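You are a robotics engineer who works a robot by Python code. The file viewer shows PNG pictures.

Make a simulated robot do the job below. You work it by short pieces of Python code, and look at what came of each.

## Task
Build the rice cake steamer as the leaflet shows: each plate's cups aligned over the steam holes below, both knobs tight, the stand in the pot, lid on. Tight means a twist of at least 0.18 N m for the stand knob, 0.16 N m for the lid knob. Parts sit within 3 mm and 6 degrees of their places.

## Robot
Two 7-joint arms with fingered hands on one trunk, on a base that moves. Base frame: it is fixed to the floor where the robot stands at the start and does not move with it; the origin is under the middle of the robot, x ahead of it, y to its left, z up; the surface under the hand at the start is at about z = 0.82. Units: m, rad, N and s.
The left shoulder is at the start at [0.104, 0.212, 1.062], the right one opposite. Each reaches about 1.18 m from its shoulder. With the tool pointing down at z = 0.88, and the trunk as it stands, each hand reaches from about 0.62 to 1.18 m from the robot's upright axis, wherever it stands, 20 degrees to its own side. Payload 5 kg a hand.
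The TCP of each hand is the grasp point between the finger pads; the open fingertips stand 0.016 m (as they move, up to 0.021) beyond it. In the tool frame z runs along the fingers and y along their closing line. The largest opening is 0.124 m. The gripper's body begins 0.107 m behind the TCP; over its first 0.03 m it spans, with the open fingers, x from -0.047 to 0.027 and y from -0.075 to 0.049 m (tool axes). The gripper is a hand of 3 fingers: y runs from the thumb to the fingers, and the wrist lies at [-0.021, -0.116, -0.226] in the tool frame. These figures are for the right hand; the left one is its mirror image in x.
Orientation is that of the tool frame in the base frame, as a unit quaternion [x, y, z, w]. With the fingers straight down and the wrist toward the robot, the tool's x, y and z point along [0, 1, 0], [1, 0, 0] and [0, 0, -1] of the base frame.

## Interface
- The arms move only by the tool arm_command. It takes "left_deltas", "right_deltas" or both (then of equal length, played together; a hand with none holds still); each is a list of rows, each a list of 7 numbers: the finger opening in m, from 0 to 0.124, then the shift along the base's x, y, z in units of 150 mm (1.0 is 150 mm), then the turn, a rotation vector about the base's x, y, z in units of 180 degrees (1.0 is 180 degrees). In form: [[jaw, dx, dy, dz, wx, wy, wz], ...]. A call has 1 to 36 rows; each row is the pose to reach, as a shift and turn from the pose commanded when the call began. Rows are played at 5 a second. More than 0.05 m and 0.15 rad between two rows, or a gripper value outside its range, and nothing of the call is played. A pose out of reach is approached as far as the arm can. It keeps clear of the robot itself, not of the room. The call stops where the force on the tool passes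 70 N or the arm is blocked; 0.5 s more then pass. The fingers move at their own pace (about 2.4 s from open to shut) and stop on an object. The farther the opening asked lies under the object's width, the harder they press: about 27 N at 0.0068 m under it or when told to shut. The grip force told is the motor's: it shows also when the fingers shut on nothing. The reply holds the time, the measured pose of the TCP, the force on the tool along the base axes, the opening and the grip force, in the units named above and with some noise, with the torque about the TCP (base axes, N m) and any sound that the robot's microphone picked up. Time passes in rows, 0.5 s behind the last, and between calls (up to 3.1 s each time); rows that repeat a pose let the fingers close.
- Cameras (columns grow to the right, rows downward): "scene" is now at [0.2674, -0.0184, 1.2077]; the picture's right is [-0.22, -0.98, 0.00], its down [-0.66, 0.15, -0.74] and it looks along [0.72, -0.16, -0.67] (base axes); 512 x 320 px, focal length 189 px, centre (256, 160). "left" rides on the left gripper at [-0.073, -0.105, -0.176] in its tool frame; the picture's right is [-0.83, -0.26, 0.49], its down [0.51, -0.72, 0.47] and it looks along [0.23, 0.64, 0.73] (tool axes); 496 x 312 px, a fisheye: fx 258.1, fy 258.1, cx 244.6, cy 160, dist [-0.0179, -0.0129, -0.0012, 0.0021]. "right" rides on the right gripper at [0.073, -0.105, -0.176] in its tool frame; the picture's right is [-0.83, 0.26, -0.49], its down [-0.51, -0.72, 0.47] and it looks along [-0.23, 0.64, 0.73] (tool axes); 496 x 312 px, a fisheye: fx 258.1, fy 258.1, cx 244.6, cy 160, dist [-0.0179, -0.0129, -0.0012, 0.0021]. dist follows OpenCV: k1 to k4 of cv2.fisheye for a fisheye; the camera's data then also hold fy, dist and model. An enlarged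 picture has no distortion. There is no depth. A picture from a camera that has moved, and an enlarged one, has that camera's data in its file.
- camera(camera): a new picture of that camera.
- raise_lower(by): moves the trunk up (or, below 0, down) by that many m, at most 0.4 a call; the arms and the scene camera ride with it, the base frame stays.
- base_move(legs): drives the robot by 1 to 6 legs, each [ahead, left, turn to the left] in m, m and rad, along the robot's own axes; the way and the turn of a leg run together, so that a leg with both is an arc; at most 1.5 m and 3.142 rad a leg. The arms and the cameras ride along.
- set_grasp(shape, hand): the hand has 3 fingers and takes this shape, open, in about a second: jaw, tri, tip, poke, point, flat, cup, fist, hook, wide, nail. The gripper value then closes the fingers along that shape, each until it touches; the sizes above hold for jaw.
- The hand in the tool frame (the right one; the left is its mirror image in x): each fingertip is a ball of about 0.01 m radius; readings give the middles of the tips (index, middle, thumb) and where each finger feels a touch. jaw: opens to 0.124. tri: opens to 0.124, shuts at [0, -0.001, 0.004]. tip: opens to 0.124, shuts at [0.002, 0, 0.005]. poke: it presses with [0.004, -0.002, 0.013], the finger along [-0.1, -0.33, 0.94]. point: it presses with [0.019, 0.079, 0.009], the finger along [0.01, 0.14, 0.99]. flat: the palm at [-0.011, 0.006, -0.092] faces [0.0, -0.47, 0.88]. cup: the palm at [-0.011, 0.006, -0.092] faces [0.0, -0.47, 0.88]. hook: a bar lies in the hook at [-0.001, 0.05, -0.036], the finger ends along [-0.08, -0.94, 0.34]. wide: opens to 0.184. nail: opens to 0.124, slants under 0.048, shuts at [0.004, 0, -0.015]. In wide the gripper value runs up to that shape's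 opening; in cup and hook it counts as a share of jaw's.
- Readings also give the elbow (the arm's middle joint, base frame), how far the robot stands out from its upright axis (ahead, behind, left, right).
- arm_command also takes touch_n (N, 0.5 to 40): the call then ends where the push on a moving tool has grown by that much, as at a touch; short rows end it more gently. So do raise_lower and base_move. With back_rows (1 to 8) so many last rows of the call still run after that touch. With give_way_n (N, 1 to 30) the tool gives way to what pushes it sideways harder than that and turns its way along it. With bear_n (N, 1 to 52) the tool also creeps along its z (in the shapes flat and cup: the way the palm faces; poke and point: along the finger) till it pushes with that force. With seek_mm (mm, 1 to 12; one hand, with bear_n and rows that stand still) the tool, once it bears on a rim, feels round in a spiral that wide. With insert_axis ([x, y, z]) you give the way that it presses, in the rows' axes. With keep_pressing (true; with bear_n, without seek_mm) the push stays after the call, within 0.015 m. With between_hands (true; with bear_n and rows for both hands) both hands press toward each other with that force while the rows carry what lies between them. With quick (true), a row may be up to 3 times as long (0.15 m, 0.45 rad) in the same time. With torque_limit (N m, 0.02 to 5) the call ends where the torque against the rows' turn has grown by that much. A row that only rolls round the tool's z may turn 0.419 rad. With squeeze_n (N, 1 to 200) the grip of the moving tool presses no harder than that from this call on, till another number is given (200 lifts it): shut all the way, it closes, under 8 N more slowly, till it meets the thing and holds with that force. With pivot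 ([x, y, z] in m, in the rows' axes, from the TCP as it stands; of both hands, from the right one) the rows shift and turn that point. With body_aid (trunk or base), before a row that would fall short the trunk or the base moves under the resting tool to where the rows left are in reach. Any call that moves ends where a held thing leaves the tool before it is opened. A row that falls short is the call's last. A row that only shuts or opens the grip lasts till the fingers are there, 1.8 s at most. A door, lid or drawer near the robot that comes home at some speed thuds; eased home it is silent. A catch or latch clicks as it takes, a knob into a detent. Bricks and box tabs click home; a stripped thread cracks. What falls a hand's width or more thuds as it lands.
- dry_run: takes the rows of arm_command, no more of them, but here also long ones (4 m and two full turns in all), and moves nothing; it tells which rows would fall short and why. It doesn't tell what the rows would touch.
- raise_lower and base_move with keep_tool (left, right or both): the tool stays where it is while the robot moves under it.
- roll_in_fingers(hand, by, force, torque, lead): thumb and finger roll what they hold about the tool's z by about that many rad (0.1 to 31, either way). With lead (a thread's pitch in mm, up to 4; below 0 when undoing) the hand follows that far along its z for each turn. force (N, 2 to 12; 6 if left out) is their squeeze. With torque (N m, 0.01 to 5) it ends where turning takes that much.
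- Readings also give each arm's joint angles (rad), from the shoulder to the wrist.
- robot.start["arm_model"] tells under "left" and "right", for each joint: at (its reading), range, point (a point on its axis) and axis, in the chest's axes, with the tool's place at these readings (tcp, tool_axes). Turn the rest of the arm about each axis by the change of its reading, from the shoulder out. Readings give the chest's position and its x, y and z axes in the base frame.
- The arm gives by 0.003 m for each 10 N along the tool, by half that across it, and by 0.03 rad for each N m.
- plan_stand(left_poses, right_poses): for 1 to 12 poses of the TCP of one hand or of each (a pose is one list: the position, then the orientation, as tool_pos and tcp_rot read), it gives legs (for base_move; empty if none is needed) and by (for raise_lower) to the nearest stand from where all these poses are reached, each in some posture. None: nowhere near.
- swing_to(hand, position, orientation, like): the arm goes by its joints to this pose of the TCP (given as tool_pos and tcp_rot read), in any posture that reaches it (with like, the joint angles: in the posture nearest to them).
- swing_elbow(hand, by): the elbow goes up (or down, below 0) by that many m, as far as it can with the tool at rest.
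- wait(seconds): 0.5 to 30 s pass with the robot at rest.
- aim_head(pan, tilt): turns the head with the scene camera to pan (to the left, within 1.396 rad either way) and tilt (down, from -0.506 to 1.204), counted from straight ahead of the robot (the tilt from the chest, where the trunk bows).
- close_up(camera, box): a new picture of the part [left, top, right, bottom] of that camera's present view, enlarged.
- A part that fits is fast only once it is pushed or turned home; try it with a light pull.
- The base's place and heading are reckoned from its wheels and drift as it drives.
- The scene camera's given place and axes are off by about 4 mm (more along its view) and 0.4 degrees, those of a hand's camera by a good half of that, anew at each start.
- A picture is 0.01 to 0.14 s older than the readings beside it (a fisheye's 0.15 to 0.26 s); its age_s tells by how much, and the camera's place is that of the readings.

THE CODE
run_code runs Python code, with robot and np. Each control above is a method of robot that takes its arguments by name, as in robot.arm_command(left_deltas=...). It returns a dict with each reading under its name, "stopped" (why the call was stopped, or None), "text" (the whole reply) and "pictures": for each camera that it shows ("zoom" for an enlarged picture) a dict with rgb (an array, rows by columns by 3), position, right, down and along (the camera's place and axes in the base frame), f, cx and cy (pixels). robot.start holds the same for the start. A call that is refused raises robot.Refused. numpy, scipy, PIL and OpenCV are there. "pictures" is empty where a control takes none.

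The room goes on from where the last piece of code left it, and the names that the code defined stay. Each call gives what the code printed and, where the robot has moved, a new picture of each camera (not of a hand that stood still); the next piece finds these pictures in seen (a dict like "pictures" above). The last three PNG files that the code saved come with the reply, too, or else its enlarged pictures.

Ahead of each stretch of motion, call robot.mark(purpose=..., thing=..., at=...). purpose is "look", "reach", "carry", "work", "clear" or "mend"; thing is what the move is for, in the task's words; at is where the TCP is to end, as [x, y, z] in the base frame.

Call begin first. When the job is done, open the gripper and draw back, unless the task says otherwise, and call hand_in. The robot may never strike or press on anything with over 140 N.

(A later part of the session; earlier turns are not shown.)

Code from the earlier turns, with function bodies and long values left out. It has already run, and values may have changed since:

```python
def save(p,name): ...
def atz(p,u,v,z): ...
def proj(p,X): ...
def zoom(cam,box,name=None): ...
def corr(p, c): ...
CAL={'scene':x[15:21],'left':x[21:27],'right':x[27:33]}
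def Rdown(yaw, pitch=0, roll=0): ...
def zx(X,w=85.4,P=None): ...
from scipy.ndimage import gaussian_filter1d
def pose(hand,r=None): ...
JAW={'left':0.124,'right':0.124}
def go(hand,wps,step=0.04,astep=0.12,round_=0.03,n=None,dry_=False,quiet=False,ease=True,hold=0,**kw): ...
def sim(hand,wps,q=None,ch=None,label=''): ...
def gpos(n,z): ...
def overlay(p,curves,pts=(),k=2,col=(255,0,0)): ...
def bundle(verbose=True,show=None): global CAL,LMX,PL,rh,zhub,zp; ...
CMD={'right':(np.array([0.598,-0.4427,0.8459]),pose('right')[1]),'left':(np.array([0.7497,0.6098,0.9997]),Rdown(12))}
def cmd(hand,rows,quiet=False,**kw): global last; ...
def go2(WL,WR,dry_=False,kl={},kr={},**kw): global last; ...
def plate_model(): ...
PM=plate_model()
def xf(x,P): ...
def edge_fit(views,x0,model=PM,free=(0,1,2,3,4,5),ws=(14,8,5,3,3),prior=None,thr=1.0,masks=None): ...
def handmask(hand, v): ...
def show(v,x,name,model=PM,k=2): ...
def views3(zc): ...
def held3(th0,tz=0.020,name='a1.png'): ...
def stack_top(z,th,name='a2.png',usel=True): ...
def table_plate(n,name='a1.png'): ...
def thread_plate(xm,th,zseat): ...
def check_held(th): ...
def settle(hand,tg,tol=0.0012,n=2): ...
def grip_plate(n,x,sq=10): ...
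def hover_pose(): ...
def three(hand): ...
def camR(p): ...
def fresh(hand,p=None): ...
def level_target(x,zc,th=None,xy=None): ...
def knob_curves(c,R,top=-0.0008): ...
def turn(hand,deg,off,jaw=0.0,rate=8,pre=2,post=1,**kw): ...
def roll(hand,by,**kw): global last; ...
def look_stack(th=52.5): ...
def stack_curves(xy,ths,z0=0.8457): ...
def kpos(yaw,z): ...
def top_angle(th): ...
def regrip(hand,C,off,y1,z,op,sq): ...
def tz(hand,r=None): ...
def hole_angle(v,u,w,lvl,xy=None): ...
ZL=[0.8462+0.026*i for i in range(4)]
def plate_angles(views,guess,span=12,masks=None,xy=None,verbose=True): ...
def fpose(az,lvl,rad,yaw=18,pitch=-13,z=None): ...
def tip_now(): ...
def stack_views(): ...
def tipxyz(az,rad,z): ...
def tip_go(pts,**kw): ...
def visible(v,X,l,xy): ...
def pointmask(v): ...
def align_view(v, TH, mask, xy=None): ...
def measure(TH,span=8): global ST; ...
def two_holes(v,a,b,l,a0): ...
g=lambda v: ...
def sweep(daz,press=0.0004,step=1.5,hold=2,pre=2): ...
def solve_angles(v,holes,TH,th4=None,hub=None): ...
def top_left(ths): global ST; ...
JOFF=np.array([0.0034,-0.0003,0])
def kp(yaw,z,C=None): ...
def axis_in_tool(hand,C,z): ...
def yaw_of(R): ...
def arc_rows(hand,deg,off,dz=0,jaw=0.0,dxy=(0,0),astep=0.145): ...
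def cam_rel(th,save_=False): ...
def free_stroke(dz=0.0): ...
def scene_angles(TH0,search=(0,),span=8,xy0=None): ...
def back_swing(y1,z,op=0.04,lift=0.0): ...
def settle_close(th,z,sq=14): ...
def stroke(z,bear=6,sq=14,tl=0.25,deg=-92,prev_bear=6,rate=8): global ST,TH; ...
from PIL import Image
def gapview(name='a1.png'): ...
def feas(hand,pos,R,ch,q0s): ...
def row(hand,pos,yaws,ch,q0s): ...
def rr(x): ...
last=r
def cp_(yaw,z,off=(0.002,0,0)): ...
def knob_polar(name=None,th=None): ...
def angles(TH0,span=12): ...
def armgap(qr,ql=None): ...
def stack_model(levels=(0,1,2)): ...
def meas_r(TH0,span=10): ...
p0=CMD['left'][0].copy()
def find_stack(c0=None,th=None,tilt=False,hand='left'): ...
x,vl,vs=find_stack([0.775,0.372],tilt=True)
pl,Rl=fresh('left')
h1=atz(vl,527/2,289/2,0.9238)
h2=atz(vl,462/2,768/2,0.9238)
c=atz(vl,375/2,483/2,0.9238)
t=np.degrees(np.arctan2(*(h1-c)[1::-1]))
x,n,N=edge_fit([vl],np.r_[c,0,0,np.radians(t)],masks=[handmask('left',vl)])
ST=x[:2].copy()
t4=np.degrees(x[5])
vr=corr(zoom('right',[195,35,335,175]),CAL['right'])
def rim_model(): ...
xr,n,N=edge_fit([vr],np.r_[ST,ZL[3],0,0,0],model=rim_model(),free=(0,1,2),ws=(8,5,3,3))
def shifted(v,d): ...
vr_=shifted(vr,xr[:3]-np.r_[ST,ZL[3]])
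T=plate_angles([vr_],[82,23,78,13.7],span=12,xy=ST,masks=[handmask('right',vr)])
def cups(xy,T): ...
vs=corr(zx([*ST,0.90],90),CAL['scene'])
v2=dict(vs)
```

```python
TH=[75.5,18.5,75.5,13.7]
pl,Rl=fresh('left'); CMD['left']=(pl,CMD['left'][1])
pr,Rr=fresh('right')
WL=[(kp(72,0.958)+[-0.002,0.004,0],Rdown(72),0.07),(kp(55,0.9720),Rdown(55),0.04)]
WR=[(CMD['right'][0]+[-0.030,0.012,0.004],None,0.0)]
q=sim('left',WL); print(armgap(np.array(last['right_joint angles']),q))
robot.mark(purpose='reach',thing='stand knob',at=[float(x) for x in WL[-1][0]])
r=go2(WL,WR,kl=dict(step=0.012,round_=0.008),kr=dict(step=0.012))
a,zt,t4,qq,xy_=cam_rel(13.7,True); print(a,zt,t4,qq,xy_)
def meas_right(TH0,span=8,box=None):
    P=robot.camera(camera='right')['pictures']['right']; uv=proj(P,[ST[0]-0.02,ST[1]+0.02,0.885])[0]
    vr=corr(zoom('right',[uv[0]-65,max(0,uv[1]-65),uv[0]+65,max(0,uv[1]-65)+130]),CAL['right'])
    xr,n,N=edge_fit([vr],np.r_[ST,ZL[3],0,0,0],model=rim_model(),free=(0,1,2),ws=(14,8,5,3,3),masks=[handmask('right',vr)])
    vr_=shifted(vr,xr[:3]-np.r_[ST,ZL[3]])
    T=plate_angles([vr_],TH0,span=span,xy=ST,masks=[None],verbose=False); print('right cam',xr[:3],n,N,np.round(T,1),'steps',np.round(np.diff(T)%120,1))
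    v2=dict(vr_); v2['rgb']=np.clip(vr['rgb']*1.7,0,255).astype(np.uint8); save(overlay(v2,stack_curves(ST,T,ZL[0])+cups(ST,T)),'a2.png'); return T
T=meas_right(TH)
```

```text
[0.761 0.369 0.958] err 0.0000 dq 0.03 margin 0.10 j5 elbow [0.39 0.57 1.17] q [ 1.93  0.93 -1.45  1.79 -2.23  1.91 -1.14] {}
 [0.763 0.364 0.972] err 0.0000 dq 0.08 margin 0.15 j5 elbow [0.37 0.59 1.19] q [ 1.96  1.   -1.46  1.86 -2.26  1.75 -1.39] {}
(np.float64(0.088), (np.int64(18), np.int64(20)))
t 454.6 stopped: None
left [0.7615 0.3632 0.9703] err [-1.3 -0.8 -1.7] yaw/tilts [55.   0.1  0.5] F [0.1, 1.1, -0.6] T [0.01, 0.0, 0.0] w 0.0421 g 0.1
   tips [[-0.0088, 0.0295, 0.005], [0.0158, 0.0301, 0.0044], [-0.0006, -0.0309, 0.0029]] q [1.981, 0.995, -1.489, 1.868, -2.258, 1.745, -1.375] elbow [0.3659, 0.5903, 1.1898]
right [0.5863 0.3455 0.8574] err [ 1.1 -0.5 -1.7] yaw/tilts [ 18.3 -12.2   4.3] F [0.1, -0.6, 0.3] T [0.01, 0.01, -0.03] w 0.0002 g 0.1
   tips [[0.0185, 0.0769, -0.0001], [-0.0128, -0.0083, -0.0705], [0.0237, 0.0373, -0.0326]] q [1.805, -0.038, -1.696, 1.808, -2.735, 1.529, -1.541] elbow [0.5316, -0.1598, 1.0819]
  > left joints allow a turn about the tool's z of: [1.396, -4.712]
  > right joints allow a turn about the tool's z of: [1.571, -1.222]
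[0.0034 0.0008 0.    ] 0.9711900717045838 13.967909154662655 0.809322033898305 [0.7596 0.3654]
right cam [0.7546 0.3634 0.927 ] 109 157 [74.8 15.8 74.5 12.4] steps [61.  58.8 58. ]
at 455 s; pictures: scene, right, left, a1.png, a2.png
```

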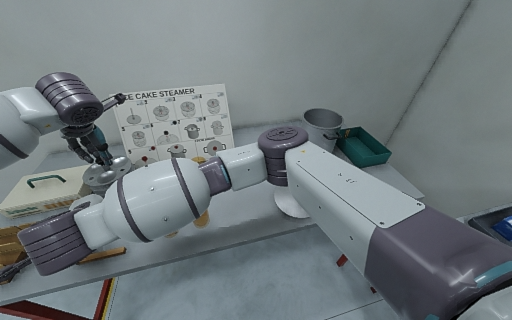

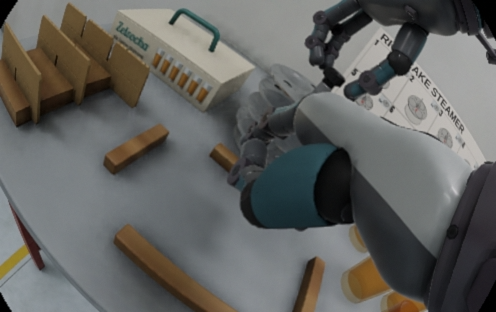

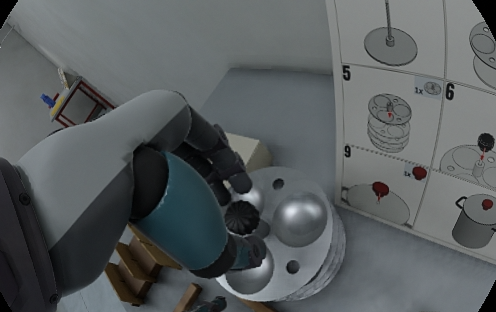

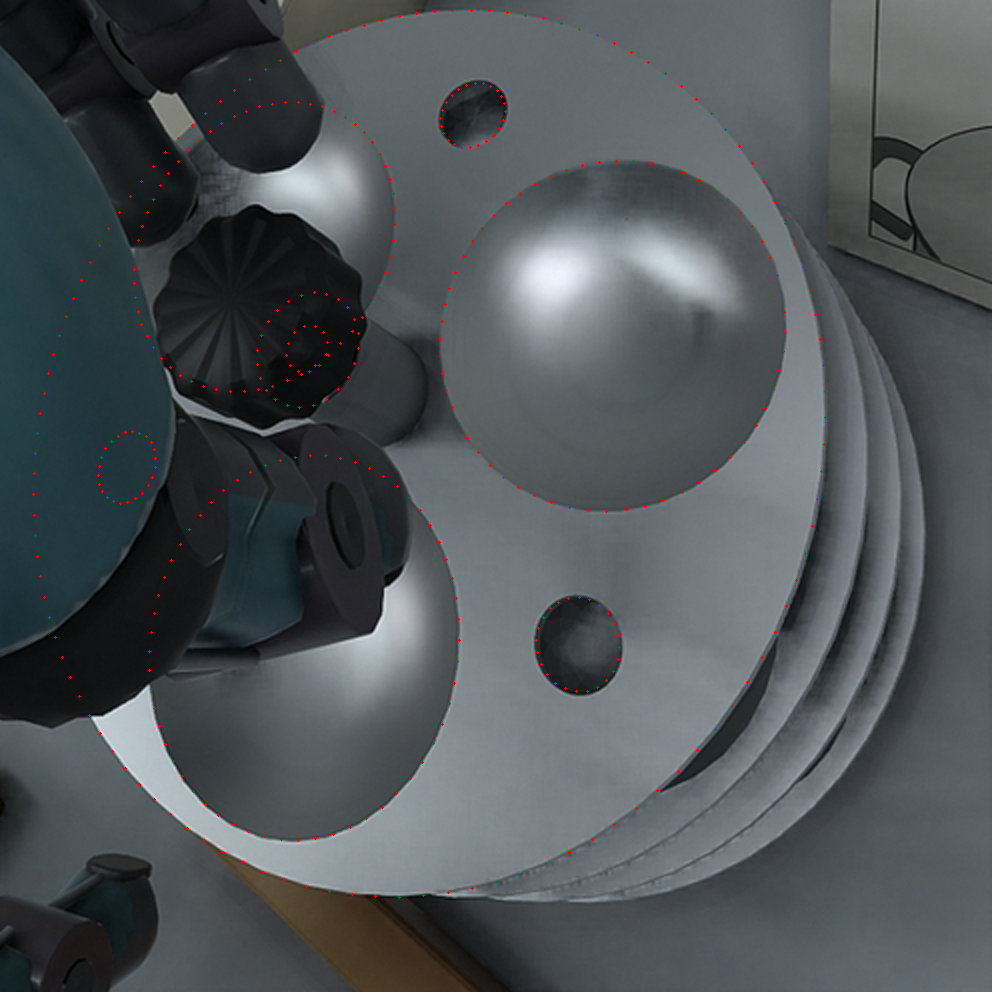

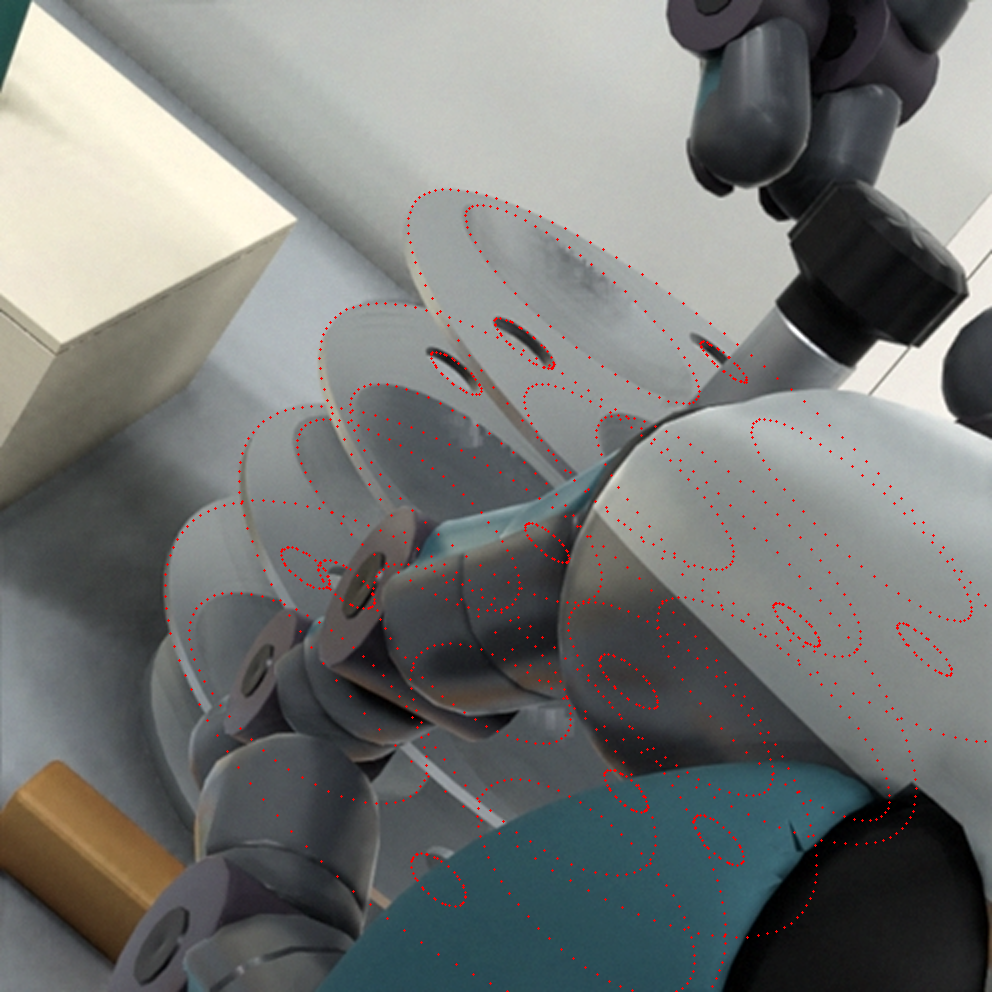

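```python
q=sim('left',[(kp(y,0.968),Rdown(y)) for y in (30,0)]); print(armgap(np.array(last['right_joint angles']),q))
ST=np.array([0.7597,0.3655]); TH=[75.5,17.5,75.3,13.8]
KP=[knob_polar()]
robot.mark(purpose='work',thing='stand knob',at=[float(x) for x in kp(30,0.969)])
r=cmd('left',[[0.0,0,0,0,0,0,0]]*2,squeeze_n=24)
T=r['left_touch']; assert all(t is not None for t in T)
a,zt,t4,qq,xy_=cam_rel(TH[3]); print(a,zt,t4,qq,xy_)
r=turn('left',-14,np.r_[a[:2],0],rate=2.5,pre=4,post=0,bear_n=14,torque_limit=0.26)
a,zt,t4,qq,xy_=cam_rel(TH[3]); print(a,zt,t4,qq,xy_)
KP.append(knob_polar(th=t4))
def showKP():
    I=np.vstack([k[0] for k in KP[-4:]]); I=(I-I.min())/(I.max()-I.min()); Image.fromarray((I*255).astype(np.uint8)).resize((1440,I.shape[0]*2)).save('a3.png')
showKP()
```

```text
[0.762 0.363 0.968] err 0.0000 dq 0.08 margin 0.32 j5 elbow [0.32 0.62 1.19] q [ 1.98  1.1  -1.49  1.92 -2.25  1.44 -1.76] {}
 [0.76  0.362 0.968] err 0.0000 dq 0.11 margin 0.59 j3 elbow [0.28 0.64 1.2 ] q [ 1.97  1.19 -1.49  1.9  -2.07  1.09 -2.32] {}
(np.float64(0.093), (np.int64(18), np.int64(20)))
t 456.6 stopped: None
left [0.7616 0.3631 0.9701] err [-1.2 -0.9 -1.9] yaw/tilts [55.  -0.   0.5] F [1.2, -0.9, -0.5] T [0.01, 0.0, -0.07] w 0.0226 g 16.9
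   tips [[-0.0078, 0.0176, 0.0045], [0.0162, 0.0177, 0.0049], [-0.0002, -0.0234, 0.0027]] q [1.981, 0.995, -1.489, 1.868, -2.258, 1.745, -1.375] elbow [0.3659, 0.5903, 1.1898]
  > left_mean force: [0.22, 0.16, 0.25]
  > left_touch: [[-0.0043, 0.0127, 0.0035], [0.0119, 0.0099, 0.0041], [-0.0002, -0.0153, 0.0035]]
  > right_mean force: [-0.01, 0.14, -0.23]
  > left joints allow a turn about the tool's z of: [1.396, -4.712]
[ 0.0029 -0.0001  0.    ] 0.9710554461747011 13.902811503286962 0.8504273504273504 [0.7596 0.3643]
t 459.5 stopped: None
left [0.7612 0.3637 0.9664] err [0. 0. 0.] yaw/tilts [41.2 -0.6  0.7] F [0.7, 1.7, 12.0] T [0.07, -0.01, 0.19] w 0.021 g 24.6
   tips [[-0.0078, 0.0176, 0.0045], [0.016, 0.0152, 0.0036], [-0.0038, -0.0218, 0.0032]] q [1.97, 1.056, -1.491, 1.913, -2.286, 1.581, -1.573] elbow [0.3417, 0.6123, 1.1862]
  > left_touch: [[-0.0052, 0.0128, 0.0032], [0.0109, 0.0095, 0.0029], [-0.0018, -0.0138, 0.0007]]
  > left joints allow a turn about the tool's z of: [1.047, -4.887]
[0.0021 0.0001 0.    ] 0.9674790748238313 12.654015605628173 0.8199052132701422 [0.7605 0.3656]
at 459 s; pictures: scene, left, a3.png
```

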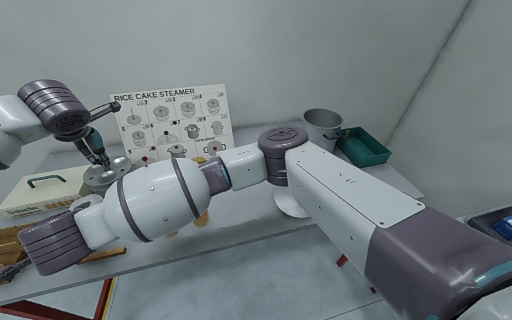

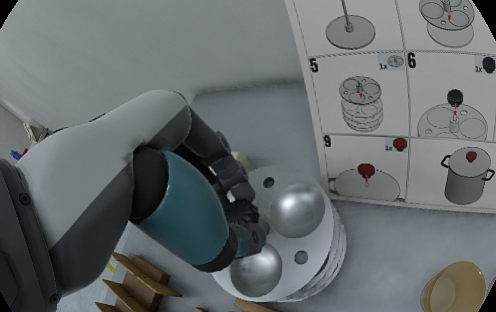

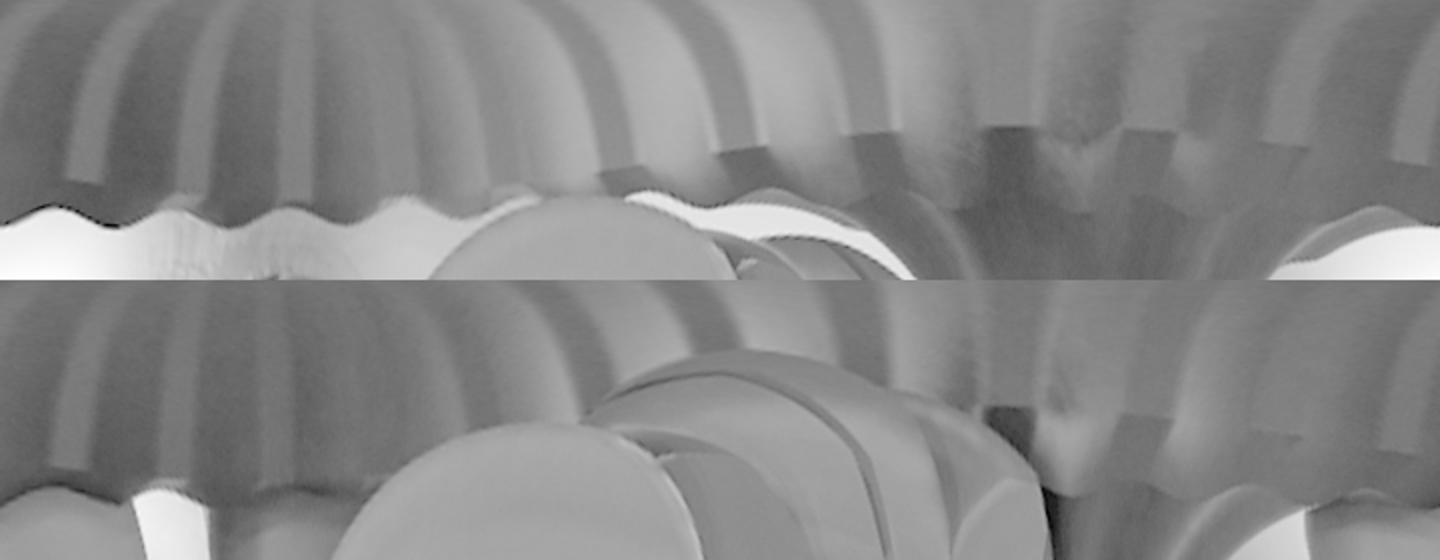

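```python
r=turn('left',-8,np.r_[a[:2],0],rate=2.5,pre=0,post=0,bear_n=14,torque_limit=0.12)
a,zt,t4,qq,xy_=cam_rel(t4); print(a,zt,t4,qq,xy_)
KP.append(knob_polar(th=t4)); showKP()
T=meas_right([t4+61.5,t4+3.5,t4+61.5,t4])
```

```text
t 461.3 stopped: None
left [0.7612 0.3619 0.9655] err [0. 0. 0.] yaw/tilts [33.5 -0.6  0.7] F [0.6, 0.6, 13.2] T [0.1, -0.03, 0.27] w 0.02 g 23.9
   tips [[-0.0084, 0.0175, 0.0038], [0.0163, 0.014, 0.0042], [-0.0022, -0.0223, 0.0036]] q [1.965, 1.087, -1.487, 1.927, -2.283, 1.487, -1.693] elbow [0.3294, 0.6173, 1.1898]
  > left_touch: [[-0.0049, 0.012, 0.002], [0.0113, 0.0101, 0.0044], [-0.0006, -0.0155, 0.0005]]
  > left joints allow a turn about the tool's z of: [1.047, -5.061]
[ 0.0022 -0.0001  0.    ] 0.9670410492537176 11.354203243638118 0.7710280373831776 [0.7595 0.3648]
right cam [0.7557 0.3637 0.9255] 106 154 [74.9 16.6 73.4 11.1] steps [61.7 56.8 57.7]
at 461 s; pictures: scene, left, a3.png, a2.png
```

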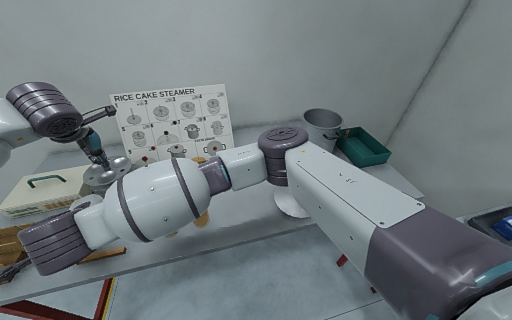

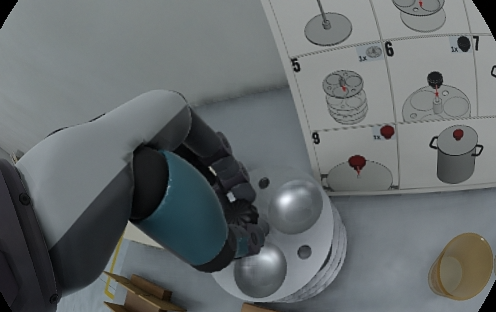

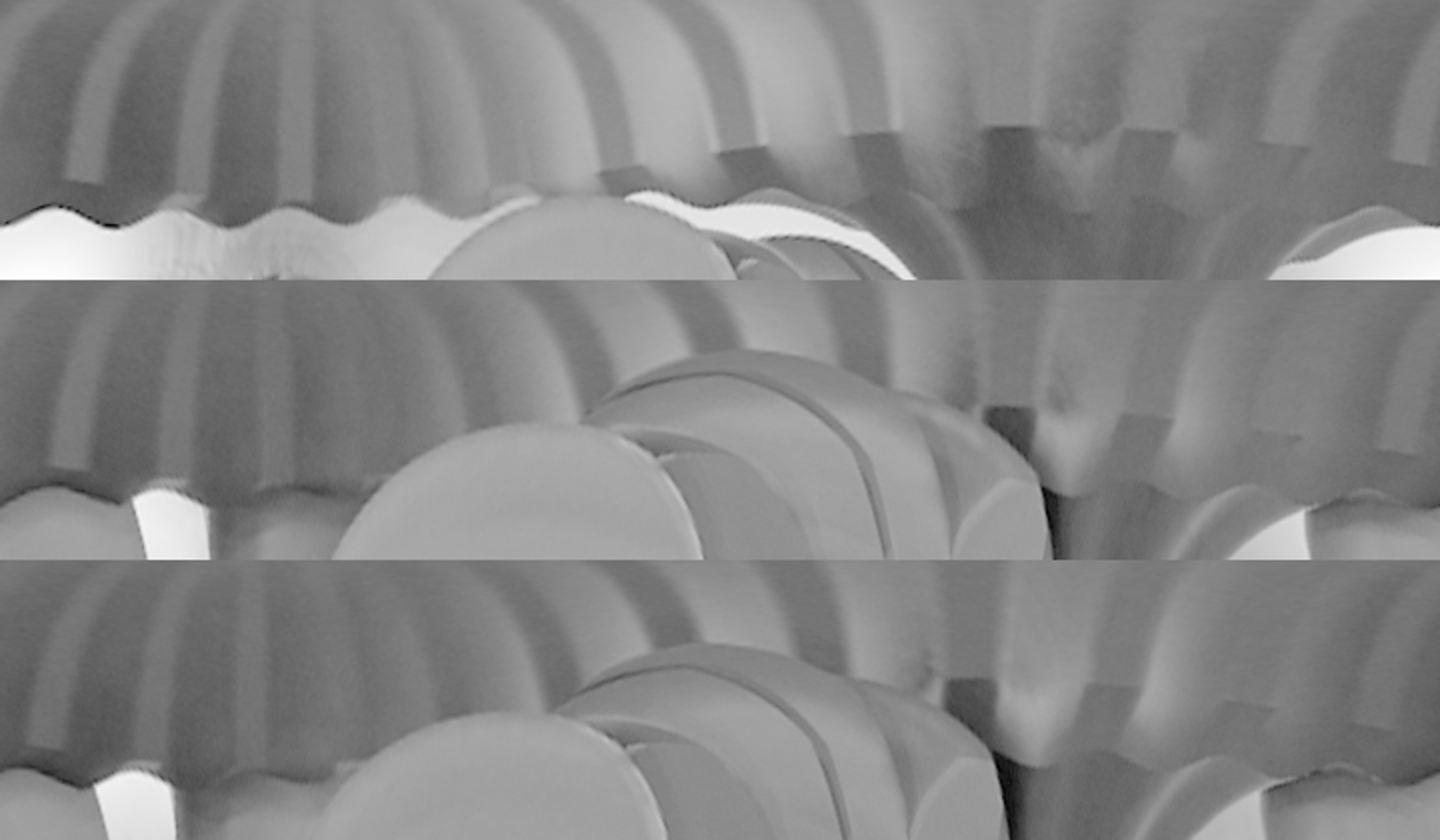

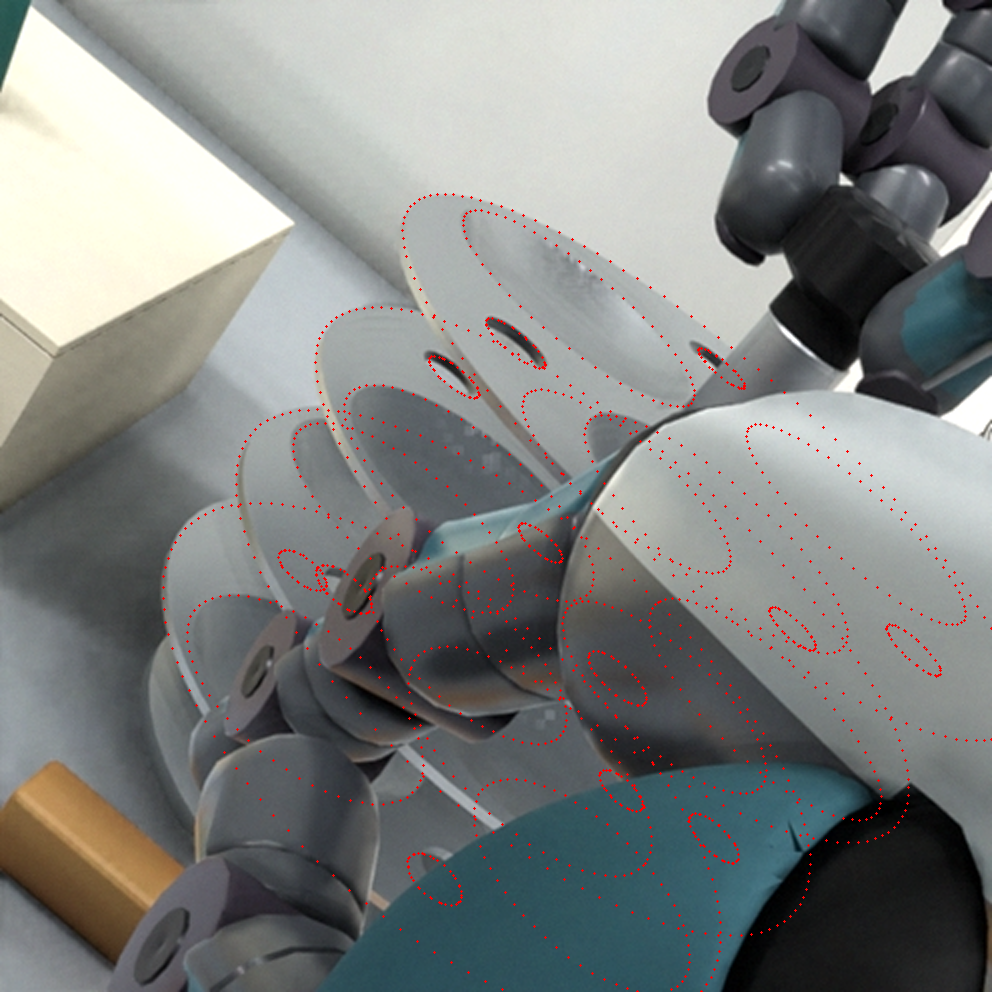

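```python
pl,Rl=fresh('left'); piv=Rl@np.r_[a[:2],0]
rows=[[0.0,0,0,float(dz/0.15),0,0,float(d/180)] for dz,d in [(0.0005,4),(0.002,8),(0.0042,11),(0.0052,12)]]
c0=CMD['left']
r=cmd('left',rows,pivot=[float(v) for v in piv])
CMD['left']=(fresh('left')[0],Rdown(yaw_of(pose('left',r)[1])))
pr=CMD['right'][0]; R1=CMD['right'][1]
W=[(pr+[-0.005,-0.02,0.09],R1,0.0),(np.array([0.585,0.10,1.04]),Rdown(14,-8),0.0),(np.array([0.63,-0.20,1.09]),Rdown(14,-3),0.0),(np.array([0.66,-0.46,1.09]),Rdown(16),0.0)]
sim('right',W)
go('right',W,step=0.045,round_=0.03,dry_=True)
robot.mark(purpose='clear',thing='plates',at=[0.66,-0.46,1.09])
r=go('right',W,step=0.045,round_=0.03); print(r['left_force'],r['left_ft_torque'],r['left_touch'])
a,zt,t4,qq,xy_=cam_rel(t4); print(a,zt,t4,qq,xy_)
TH,xy=angles([t4+63,t4+5,t4+62,t4],span=8)
```

```text
t 462.4 stopped: None
left [0.7627 0.3621 0.9678] err [ 1.5  0.2 -2.9] yaw/tilts [44.7 -0.4  1. ] F [1.7, -1.1, 5.1] T [0.1, -0.04, 0.06] w 0.0201 g 24.2
   tips [[-0.0089, 0.0162, 0.0037], [0.015, 0.0158, 0.0051], [0.0023, -0.0226, 0.0031]] q [1.963, 1.037, -1.48, 1.906, -2.29, 1.63, -1.524] elbow [0.3487, 0.6073, 1.1888]
  > left_touch: [[-0.0042, 0.0116, 0.0028], [0.011, 0.0113, 0.0037], [0.0029, -0.0153, 0.0012]]
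  > left joints allow a turn about the tool's z of: [1.222, -4.887]
 [0.58  0.326 0.949] err 0.0000 dq 0.03 margin 0.16 j4 elbow [ 0.55 -0.17  1.13] q [ 1.9  -0.01 -1.59  1.91 -2.62  1.62 -1.59] {}
 [0.585 0.1   1.04 ] err 0.0000 dq 0.05 margin 0.24 j3 elbow [ 0.52 -0.39  1.18] q [ 1.98  0.45 -1.4   2.28 -2.35  1.69 -1.68] {}
 [ 0.63 -0.2   1.09] err 0.0000 dq 0.07 margin 0.16 j3 elbow [ 0.31 -0.63  1.21] q [ 1.98  1.13 -1.22  2.29 -1.97  1.36 -2.22] {}
 [ 0.66 -0.46  1.09] err 0.0000 dq 0.08 margin 0.09 j6 elbow [ 0.16 -0.69  1.22] q [ 1.93  1.47 -1.2   1.96 -1.64  1.16 -2.91] {}
24 rows: every row is in reach
right fingertips at the last pose, as now bent (base frame): [[0.729, -0.422, 1.089], [0.656, -0.477, 1.159], [0.69, -0.429, 1.122]]
t 468.0 stopped: None
right [ 0.661  -0.4624  1.0895] err [ 1.  -2.4 -0.5] yaw/tilts [15.4  0.3  0.1] F [0.5, 0.3, 1.3] T [0.02, -0.01, 0.04] w 0.0002 g 0.0
   tips [[0.0191, 0.0784, 0.0], [-0.0128, -0.0083, -0.0705], [0.0237, 0.0373, -0.0326]] q [1.93, 1.47, -1.196, 1.953, -1.637, 1.164, -2.909] elbow [0.16, -0.6846, 1.2187]
  > left_touch: [[-0.0045, 0.012, 0.0038], [0.0111, 0.0102, 0.0029], [0.0007, -0.0154, 0.0019]]
  > right joints allow a turn about the tool's z of: [5.934, 0.0]
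[-0.6, 1.0, 5.5] [0.0, 0.0, -0.16] [[-0.0045, 0.012, 0.0038], [0.0111, 0.0102, 0.0029], [0.0007, -0.0154, 0.0019]]
[0.0038 0.0002 0.    ] 0.967019608613282 12.471898922276335 0.8416289592760181 [0.7588 0.3644]
scene xy [0.759  0.3644] 236 299 angles [77.5 19.5 75.5 12.5] steps [62. 56. 57.]
at 468 s; pictures: scene, right, left, a2.png
```

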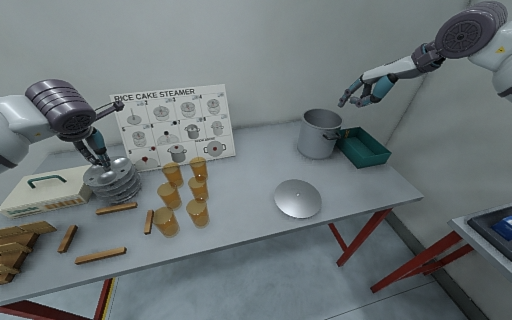

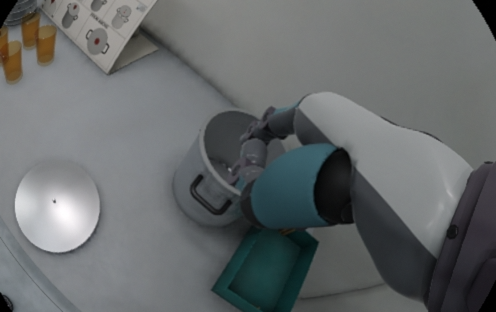

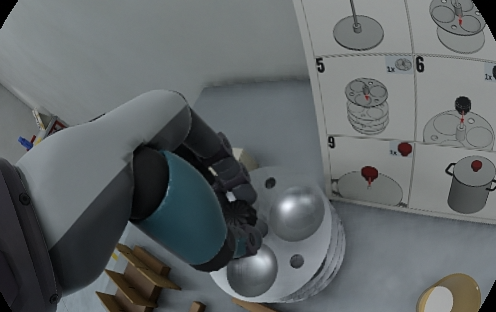

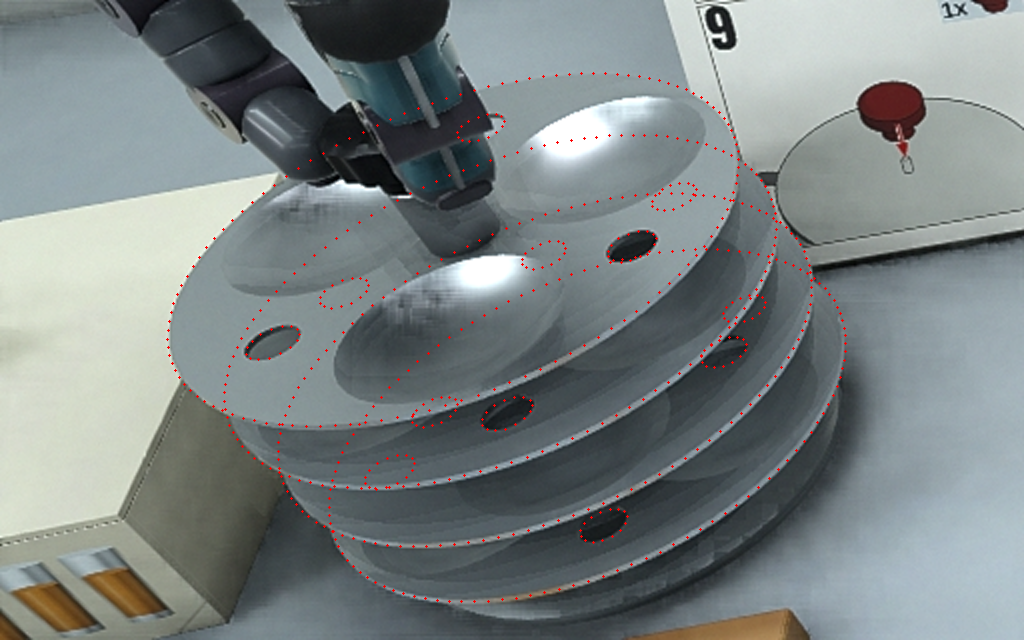

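```python
KP.append(knob_polar(th=12.5)); showKP()
def kphase(I,a0,a1):
    A=np.arange(0,360,0.5); s=(A>=a0)&(A<a1); p=I[45:65].mean(0); p=p-gaussian_filter1d(p,30,mode='wrap'); w=np.hanning(s.sum())
    return np.degrees(np.angle((p[s]*w*np.exp(-12j*np.radians(A[s]))).sum()))/-12
for k in KP[-4:]: print(round(np.degrees(k[1][5]),1),[round(kphase(k[0],*s),1) for s in [(0,90),(230,320)]])
for i in range(3): angles(TH,span=5)
```

```text
14.0 [np.float64(-10.3), np.float64(-11.6)]
12.7 [np.float64(-15.0), np.float64(1.1)]
11.4 [np.float64(8.0), np.float64(-8.0)]
12.5 [np.float64(11.2), np.float64(14.8)]
scene xy [0.759  0.3644] 241 299 angles [77.5 19.3 75.5 12.5] steps [61.8 56.2 57. ]
scene xy [0.7591 0.3644] 242 298 angles [77.5 19.3 75.5 12.6] steps [61.8 56.2 57. ]
scene xy [0.759  0.3644] 236 297 angles [77.5 19.3 75.5 12.5] steps [61.7 56.3 57. ]
at 468 s; pictures: a3.png, a2.png
```

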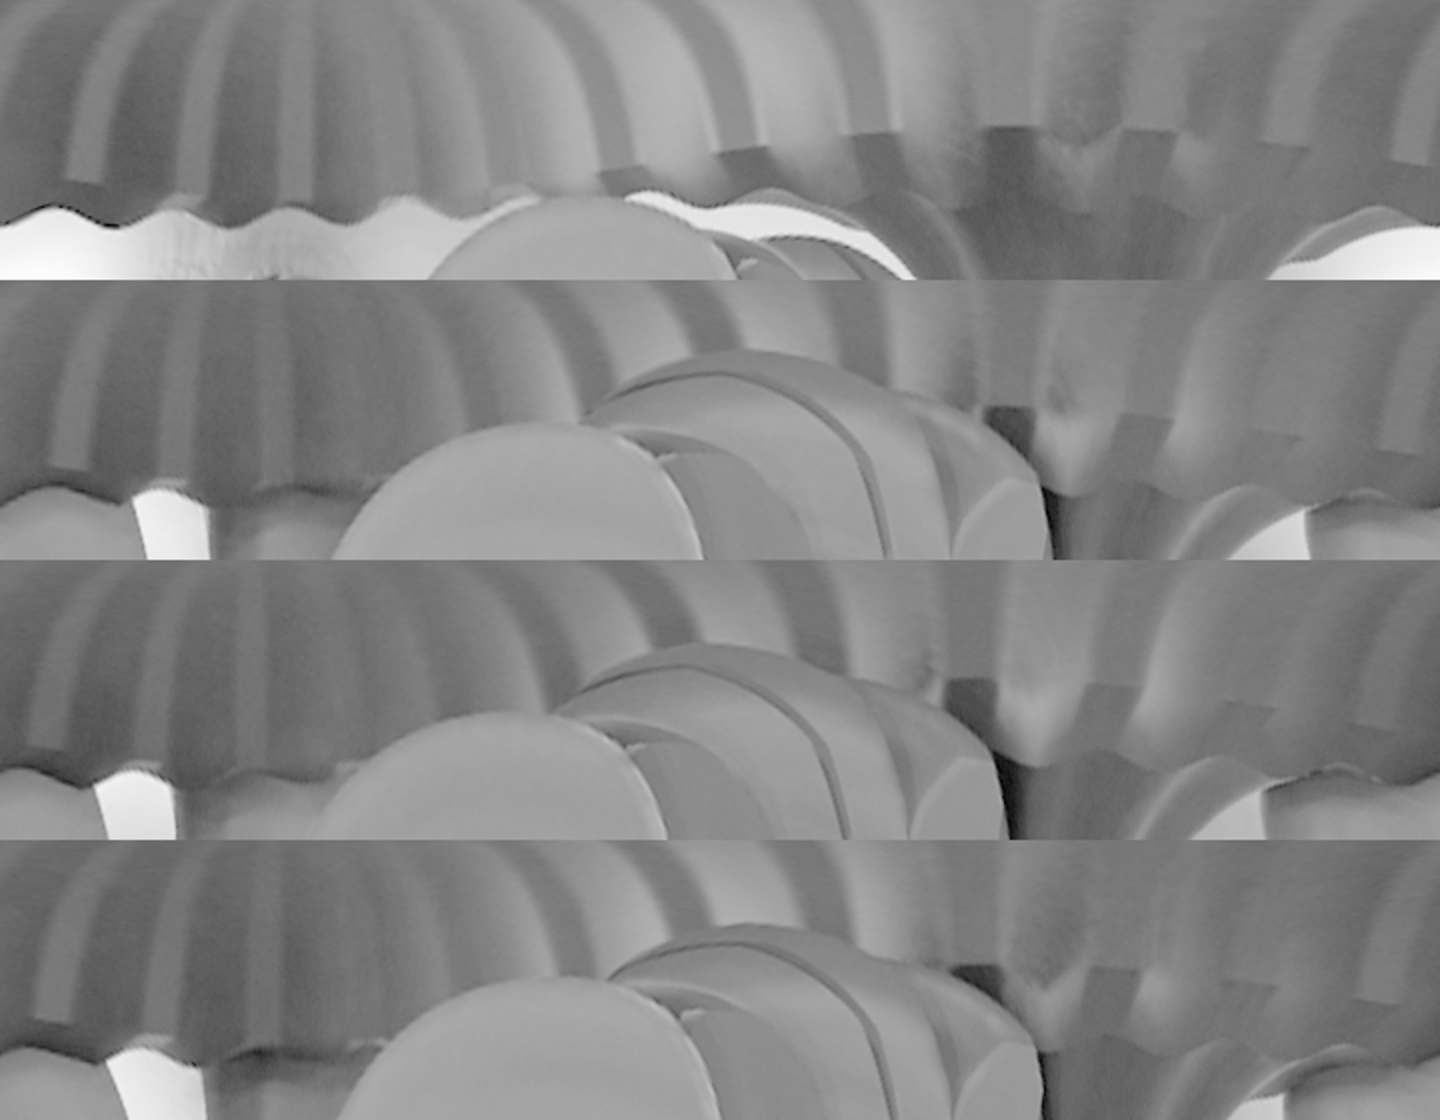

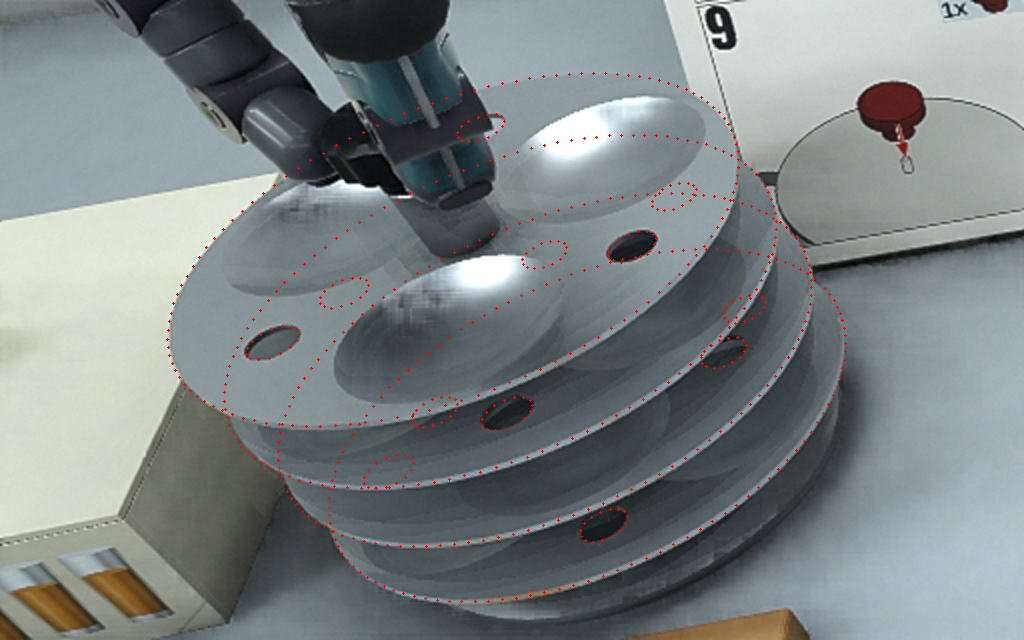

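```python
ST=np.array([0.7590,0.3644])
p,R=fresh('left'); CMD['left']=(p+[0,0,-0.0017],CMD['left'][1])
W=[(kp(40,0.9665),Rdown(40),0.04),(kp(20,0.9635),Rdown(20),0.04),(kp(0,0.9630),Rdown(0),0.04)]
robot.mark(purpose='reach',thing='stand',at=[float(v) for v in W[-1][0]])
JAW['left']=0.04
r=go('left',W,astep=0.12,round_=0,quiet=True)
r=settle_close(12.5,0.9625,sq=27)
a,zt,t4,qq,xy_=cam_rel(12.5,True); print(a,zt,t4,qq,xy_)
P=np.array([0.833,-0.177])
CARRY=[(np.r_[ST,1.06]-Rdown(0)@JOFF,Rdown(0),0.0),(np.array([0.775,0.27,1.165]),Rdown(0),0.0),(np.r_[P,1.168]-Rdown(-10)@JOFF,Rdown(-10),0.0)]
q=sim('left',CARRY); print(armgap(np.array(last['right_joint angles']),q))
rows=go('left',CARRY,step=0.03,round_=0.05,dry_=True)
```

```text
before close: axis in tool [1.7 0.1 0. ] true z 0.9618 top 15.9 q 0.85 [0.7588 0.3646]
corr [ 0.4 -1.7  0.7] touch [[-0.0037, 0.0129, 0.0042], [0.0099, 0.0127, 0.0044], [0.0005, -0.0129, 0.0028]] w 0.0215 F [-0.8, -0.3, -0.3]
[0.0028 0.0018 0.    ] 0.9620288647210445 16.68359086420446 0.8638743455497382 [0.7604 0.362 ]
 [0.759 0.361 1.06 ] err 0.0000 dq 0.04 margin 0.60 j3 elbow [0.29 0.64 1.22] q [ 2.05  1.18 -1.39  1.89 -1.96  1.23 -2.39] {}
 [0.775 0.27  1.165] err 0.0000 dq 0.04 margin 0.57 j5 elbow [0.36 0.59 1.26] q [ 2.19  0.99 -1.34  1.84 -1.9   1.43 -2.3 ] {}
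 [ 0.833 -0.18   1.168] err 0.0000 dq 0.06 margin 0.52 j5 elbow [0.55 0.26 1.3 ] q [ 2.23  0.17 -1.41  1.38 -2.01  1.45 -2.11] {}
(np.float64(0.215), (np.int64(18), np.int64(19)))
27 rows: every row is in reach
left fingertips at the last pose, as now bent (base frame): [[0.849, -0.191, 1.163], [0.854, -0.166, 1.163], [0.813, -0.175, 1.163]]
at 473 s; pictures: scene, left, a1.png
```

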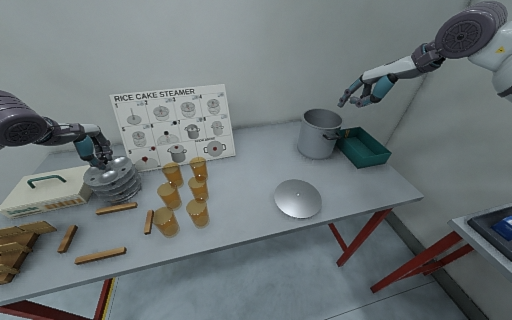

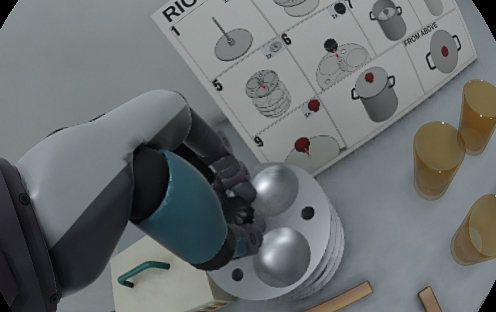

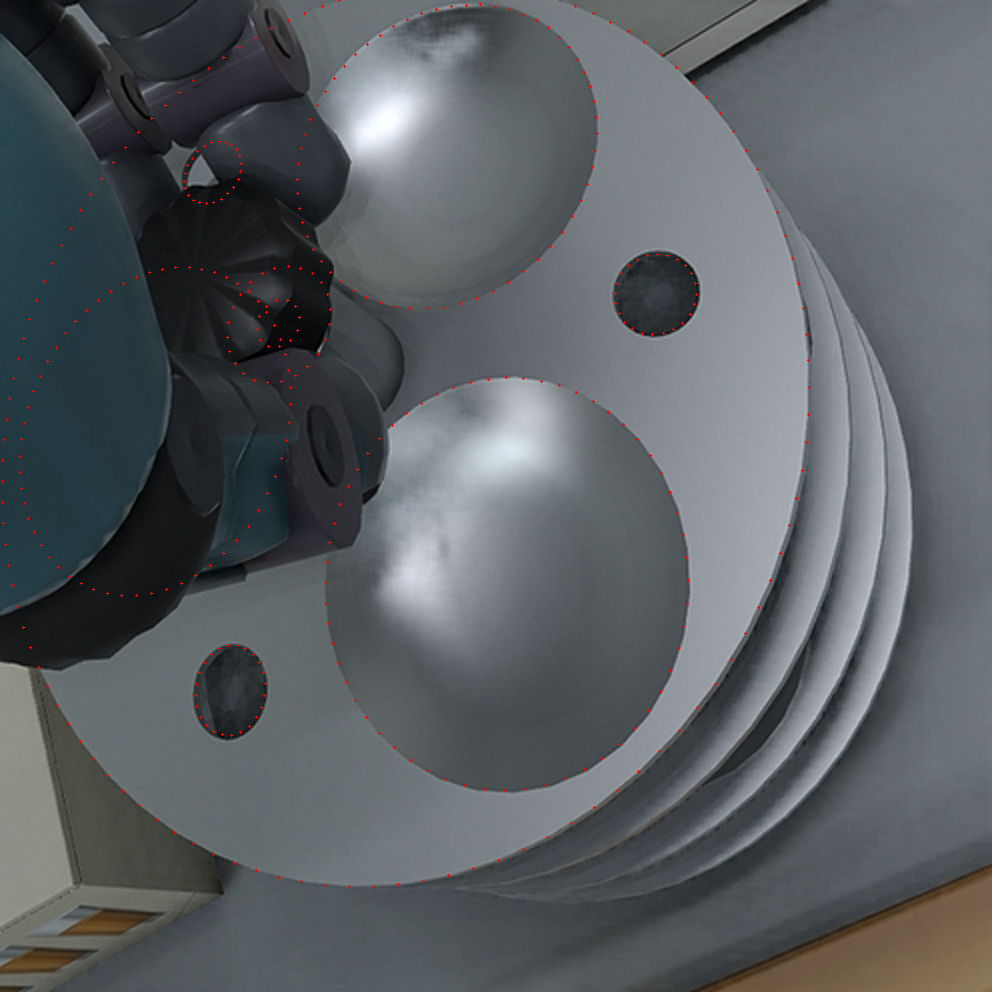

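```python
ST=np.array([0.7595,0.3635])
TH,xy=angles([81.5,23.3,79.5,16.6],span=7)
def held(th,save_=None,box=(205,165,345,305)):
    pl,Rl=fresh('left'); vl=corr(zoom('left',list(box)),CAL['left']); best=None
    for d in (0,-8,8):
        x,n,N=edge_fit([vl],np.r_[(pl+Rl@JOFF)[:2],pl[2]-0.039,0,0,np.radians(th+d)],masks=[handmask('left',vl)])
        if best is None or n>best[1]: best=(x,n,N)
        if n>0.75*N and n>150: break
    x,n,N=best
    if save_: show(vl,x,save_)
    kn=xf(x,np.array([[0,0,0.038]]))[0]
    print('top plate',x[:3],'tilt',np.round(np.degrees(x[3:5]),2),'angle',round(np.degrees(x[5]),1),n,N,'knob in tool',np.round(Rl.T@(kn-pl)*1000,1),'base',xf(x,np.array([[0,0,-0.104]]))[0]); return x
x=held(16.6)
p0=CMD['left'][0].copy()
robot.mark(purpose='carry',thing='stand',at=[0.833,-0.437,0.965])
r=go('left',[(p0+[0,0,0.025],None,0.0)],n=5)
x=held(16.6,'a1.png')
```

```text
scene xy [0.7606 0.3636] 243 294 angles [82.3 24.1 80.3 17.2] steps [61.8 56.2 56.9]
top plate [0.7605 0.3621 0.9233] tilt [ 0.14 -0.53] angle 16.5 159 187 knob in tool [2.8 1.6 0.3] base [0.7614 0.3624 0.8193]
t 474.1 stopped: None
left [0.7605 0.3602 0.9879] err [ 0.8  0.9 -0.8] yaw/tilts [ 0.5 -0.7  0.1] F [0.0, -0.3, -6.1] T [-0.03, 0.02, 0.01] w 0.0199 g 27.2
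   tips [[-0.01, 0.0175, 0.0043], [0.0162, 0.0182, 0.0045], [0.0002, -0.0203, 0.003]] q [1.977, 1.194, -1.461, 1.913, -2.066, 1.122, -2.318] elbow [0.2855, 0.643, 1.1992]
  > left_touch: [[-0.0045, 0.0133, 0.0041], [0.0116, 0.0138, 0.0036], [-0.0001, -0.0132, 0.0035]]
  > left joints allow a turn about the tool's z of: [0.349, -5.585]
top plate [0.7624 0.3656 0.9489] tilt [-0.03  0.08] angle 17.2 151 179 knob in tool [3.4 2.  1. ] base [0.7622 0.3655 0.8449]
at 474 s; pictures: scene, left, a2.png, a1.png
```

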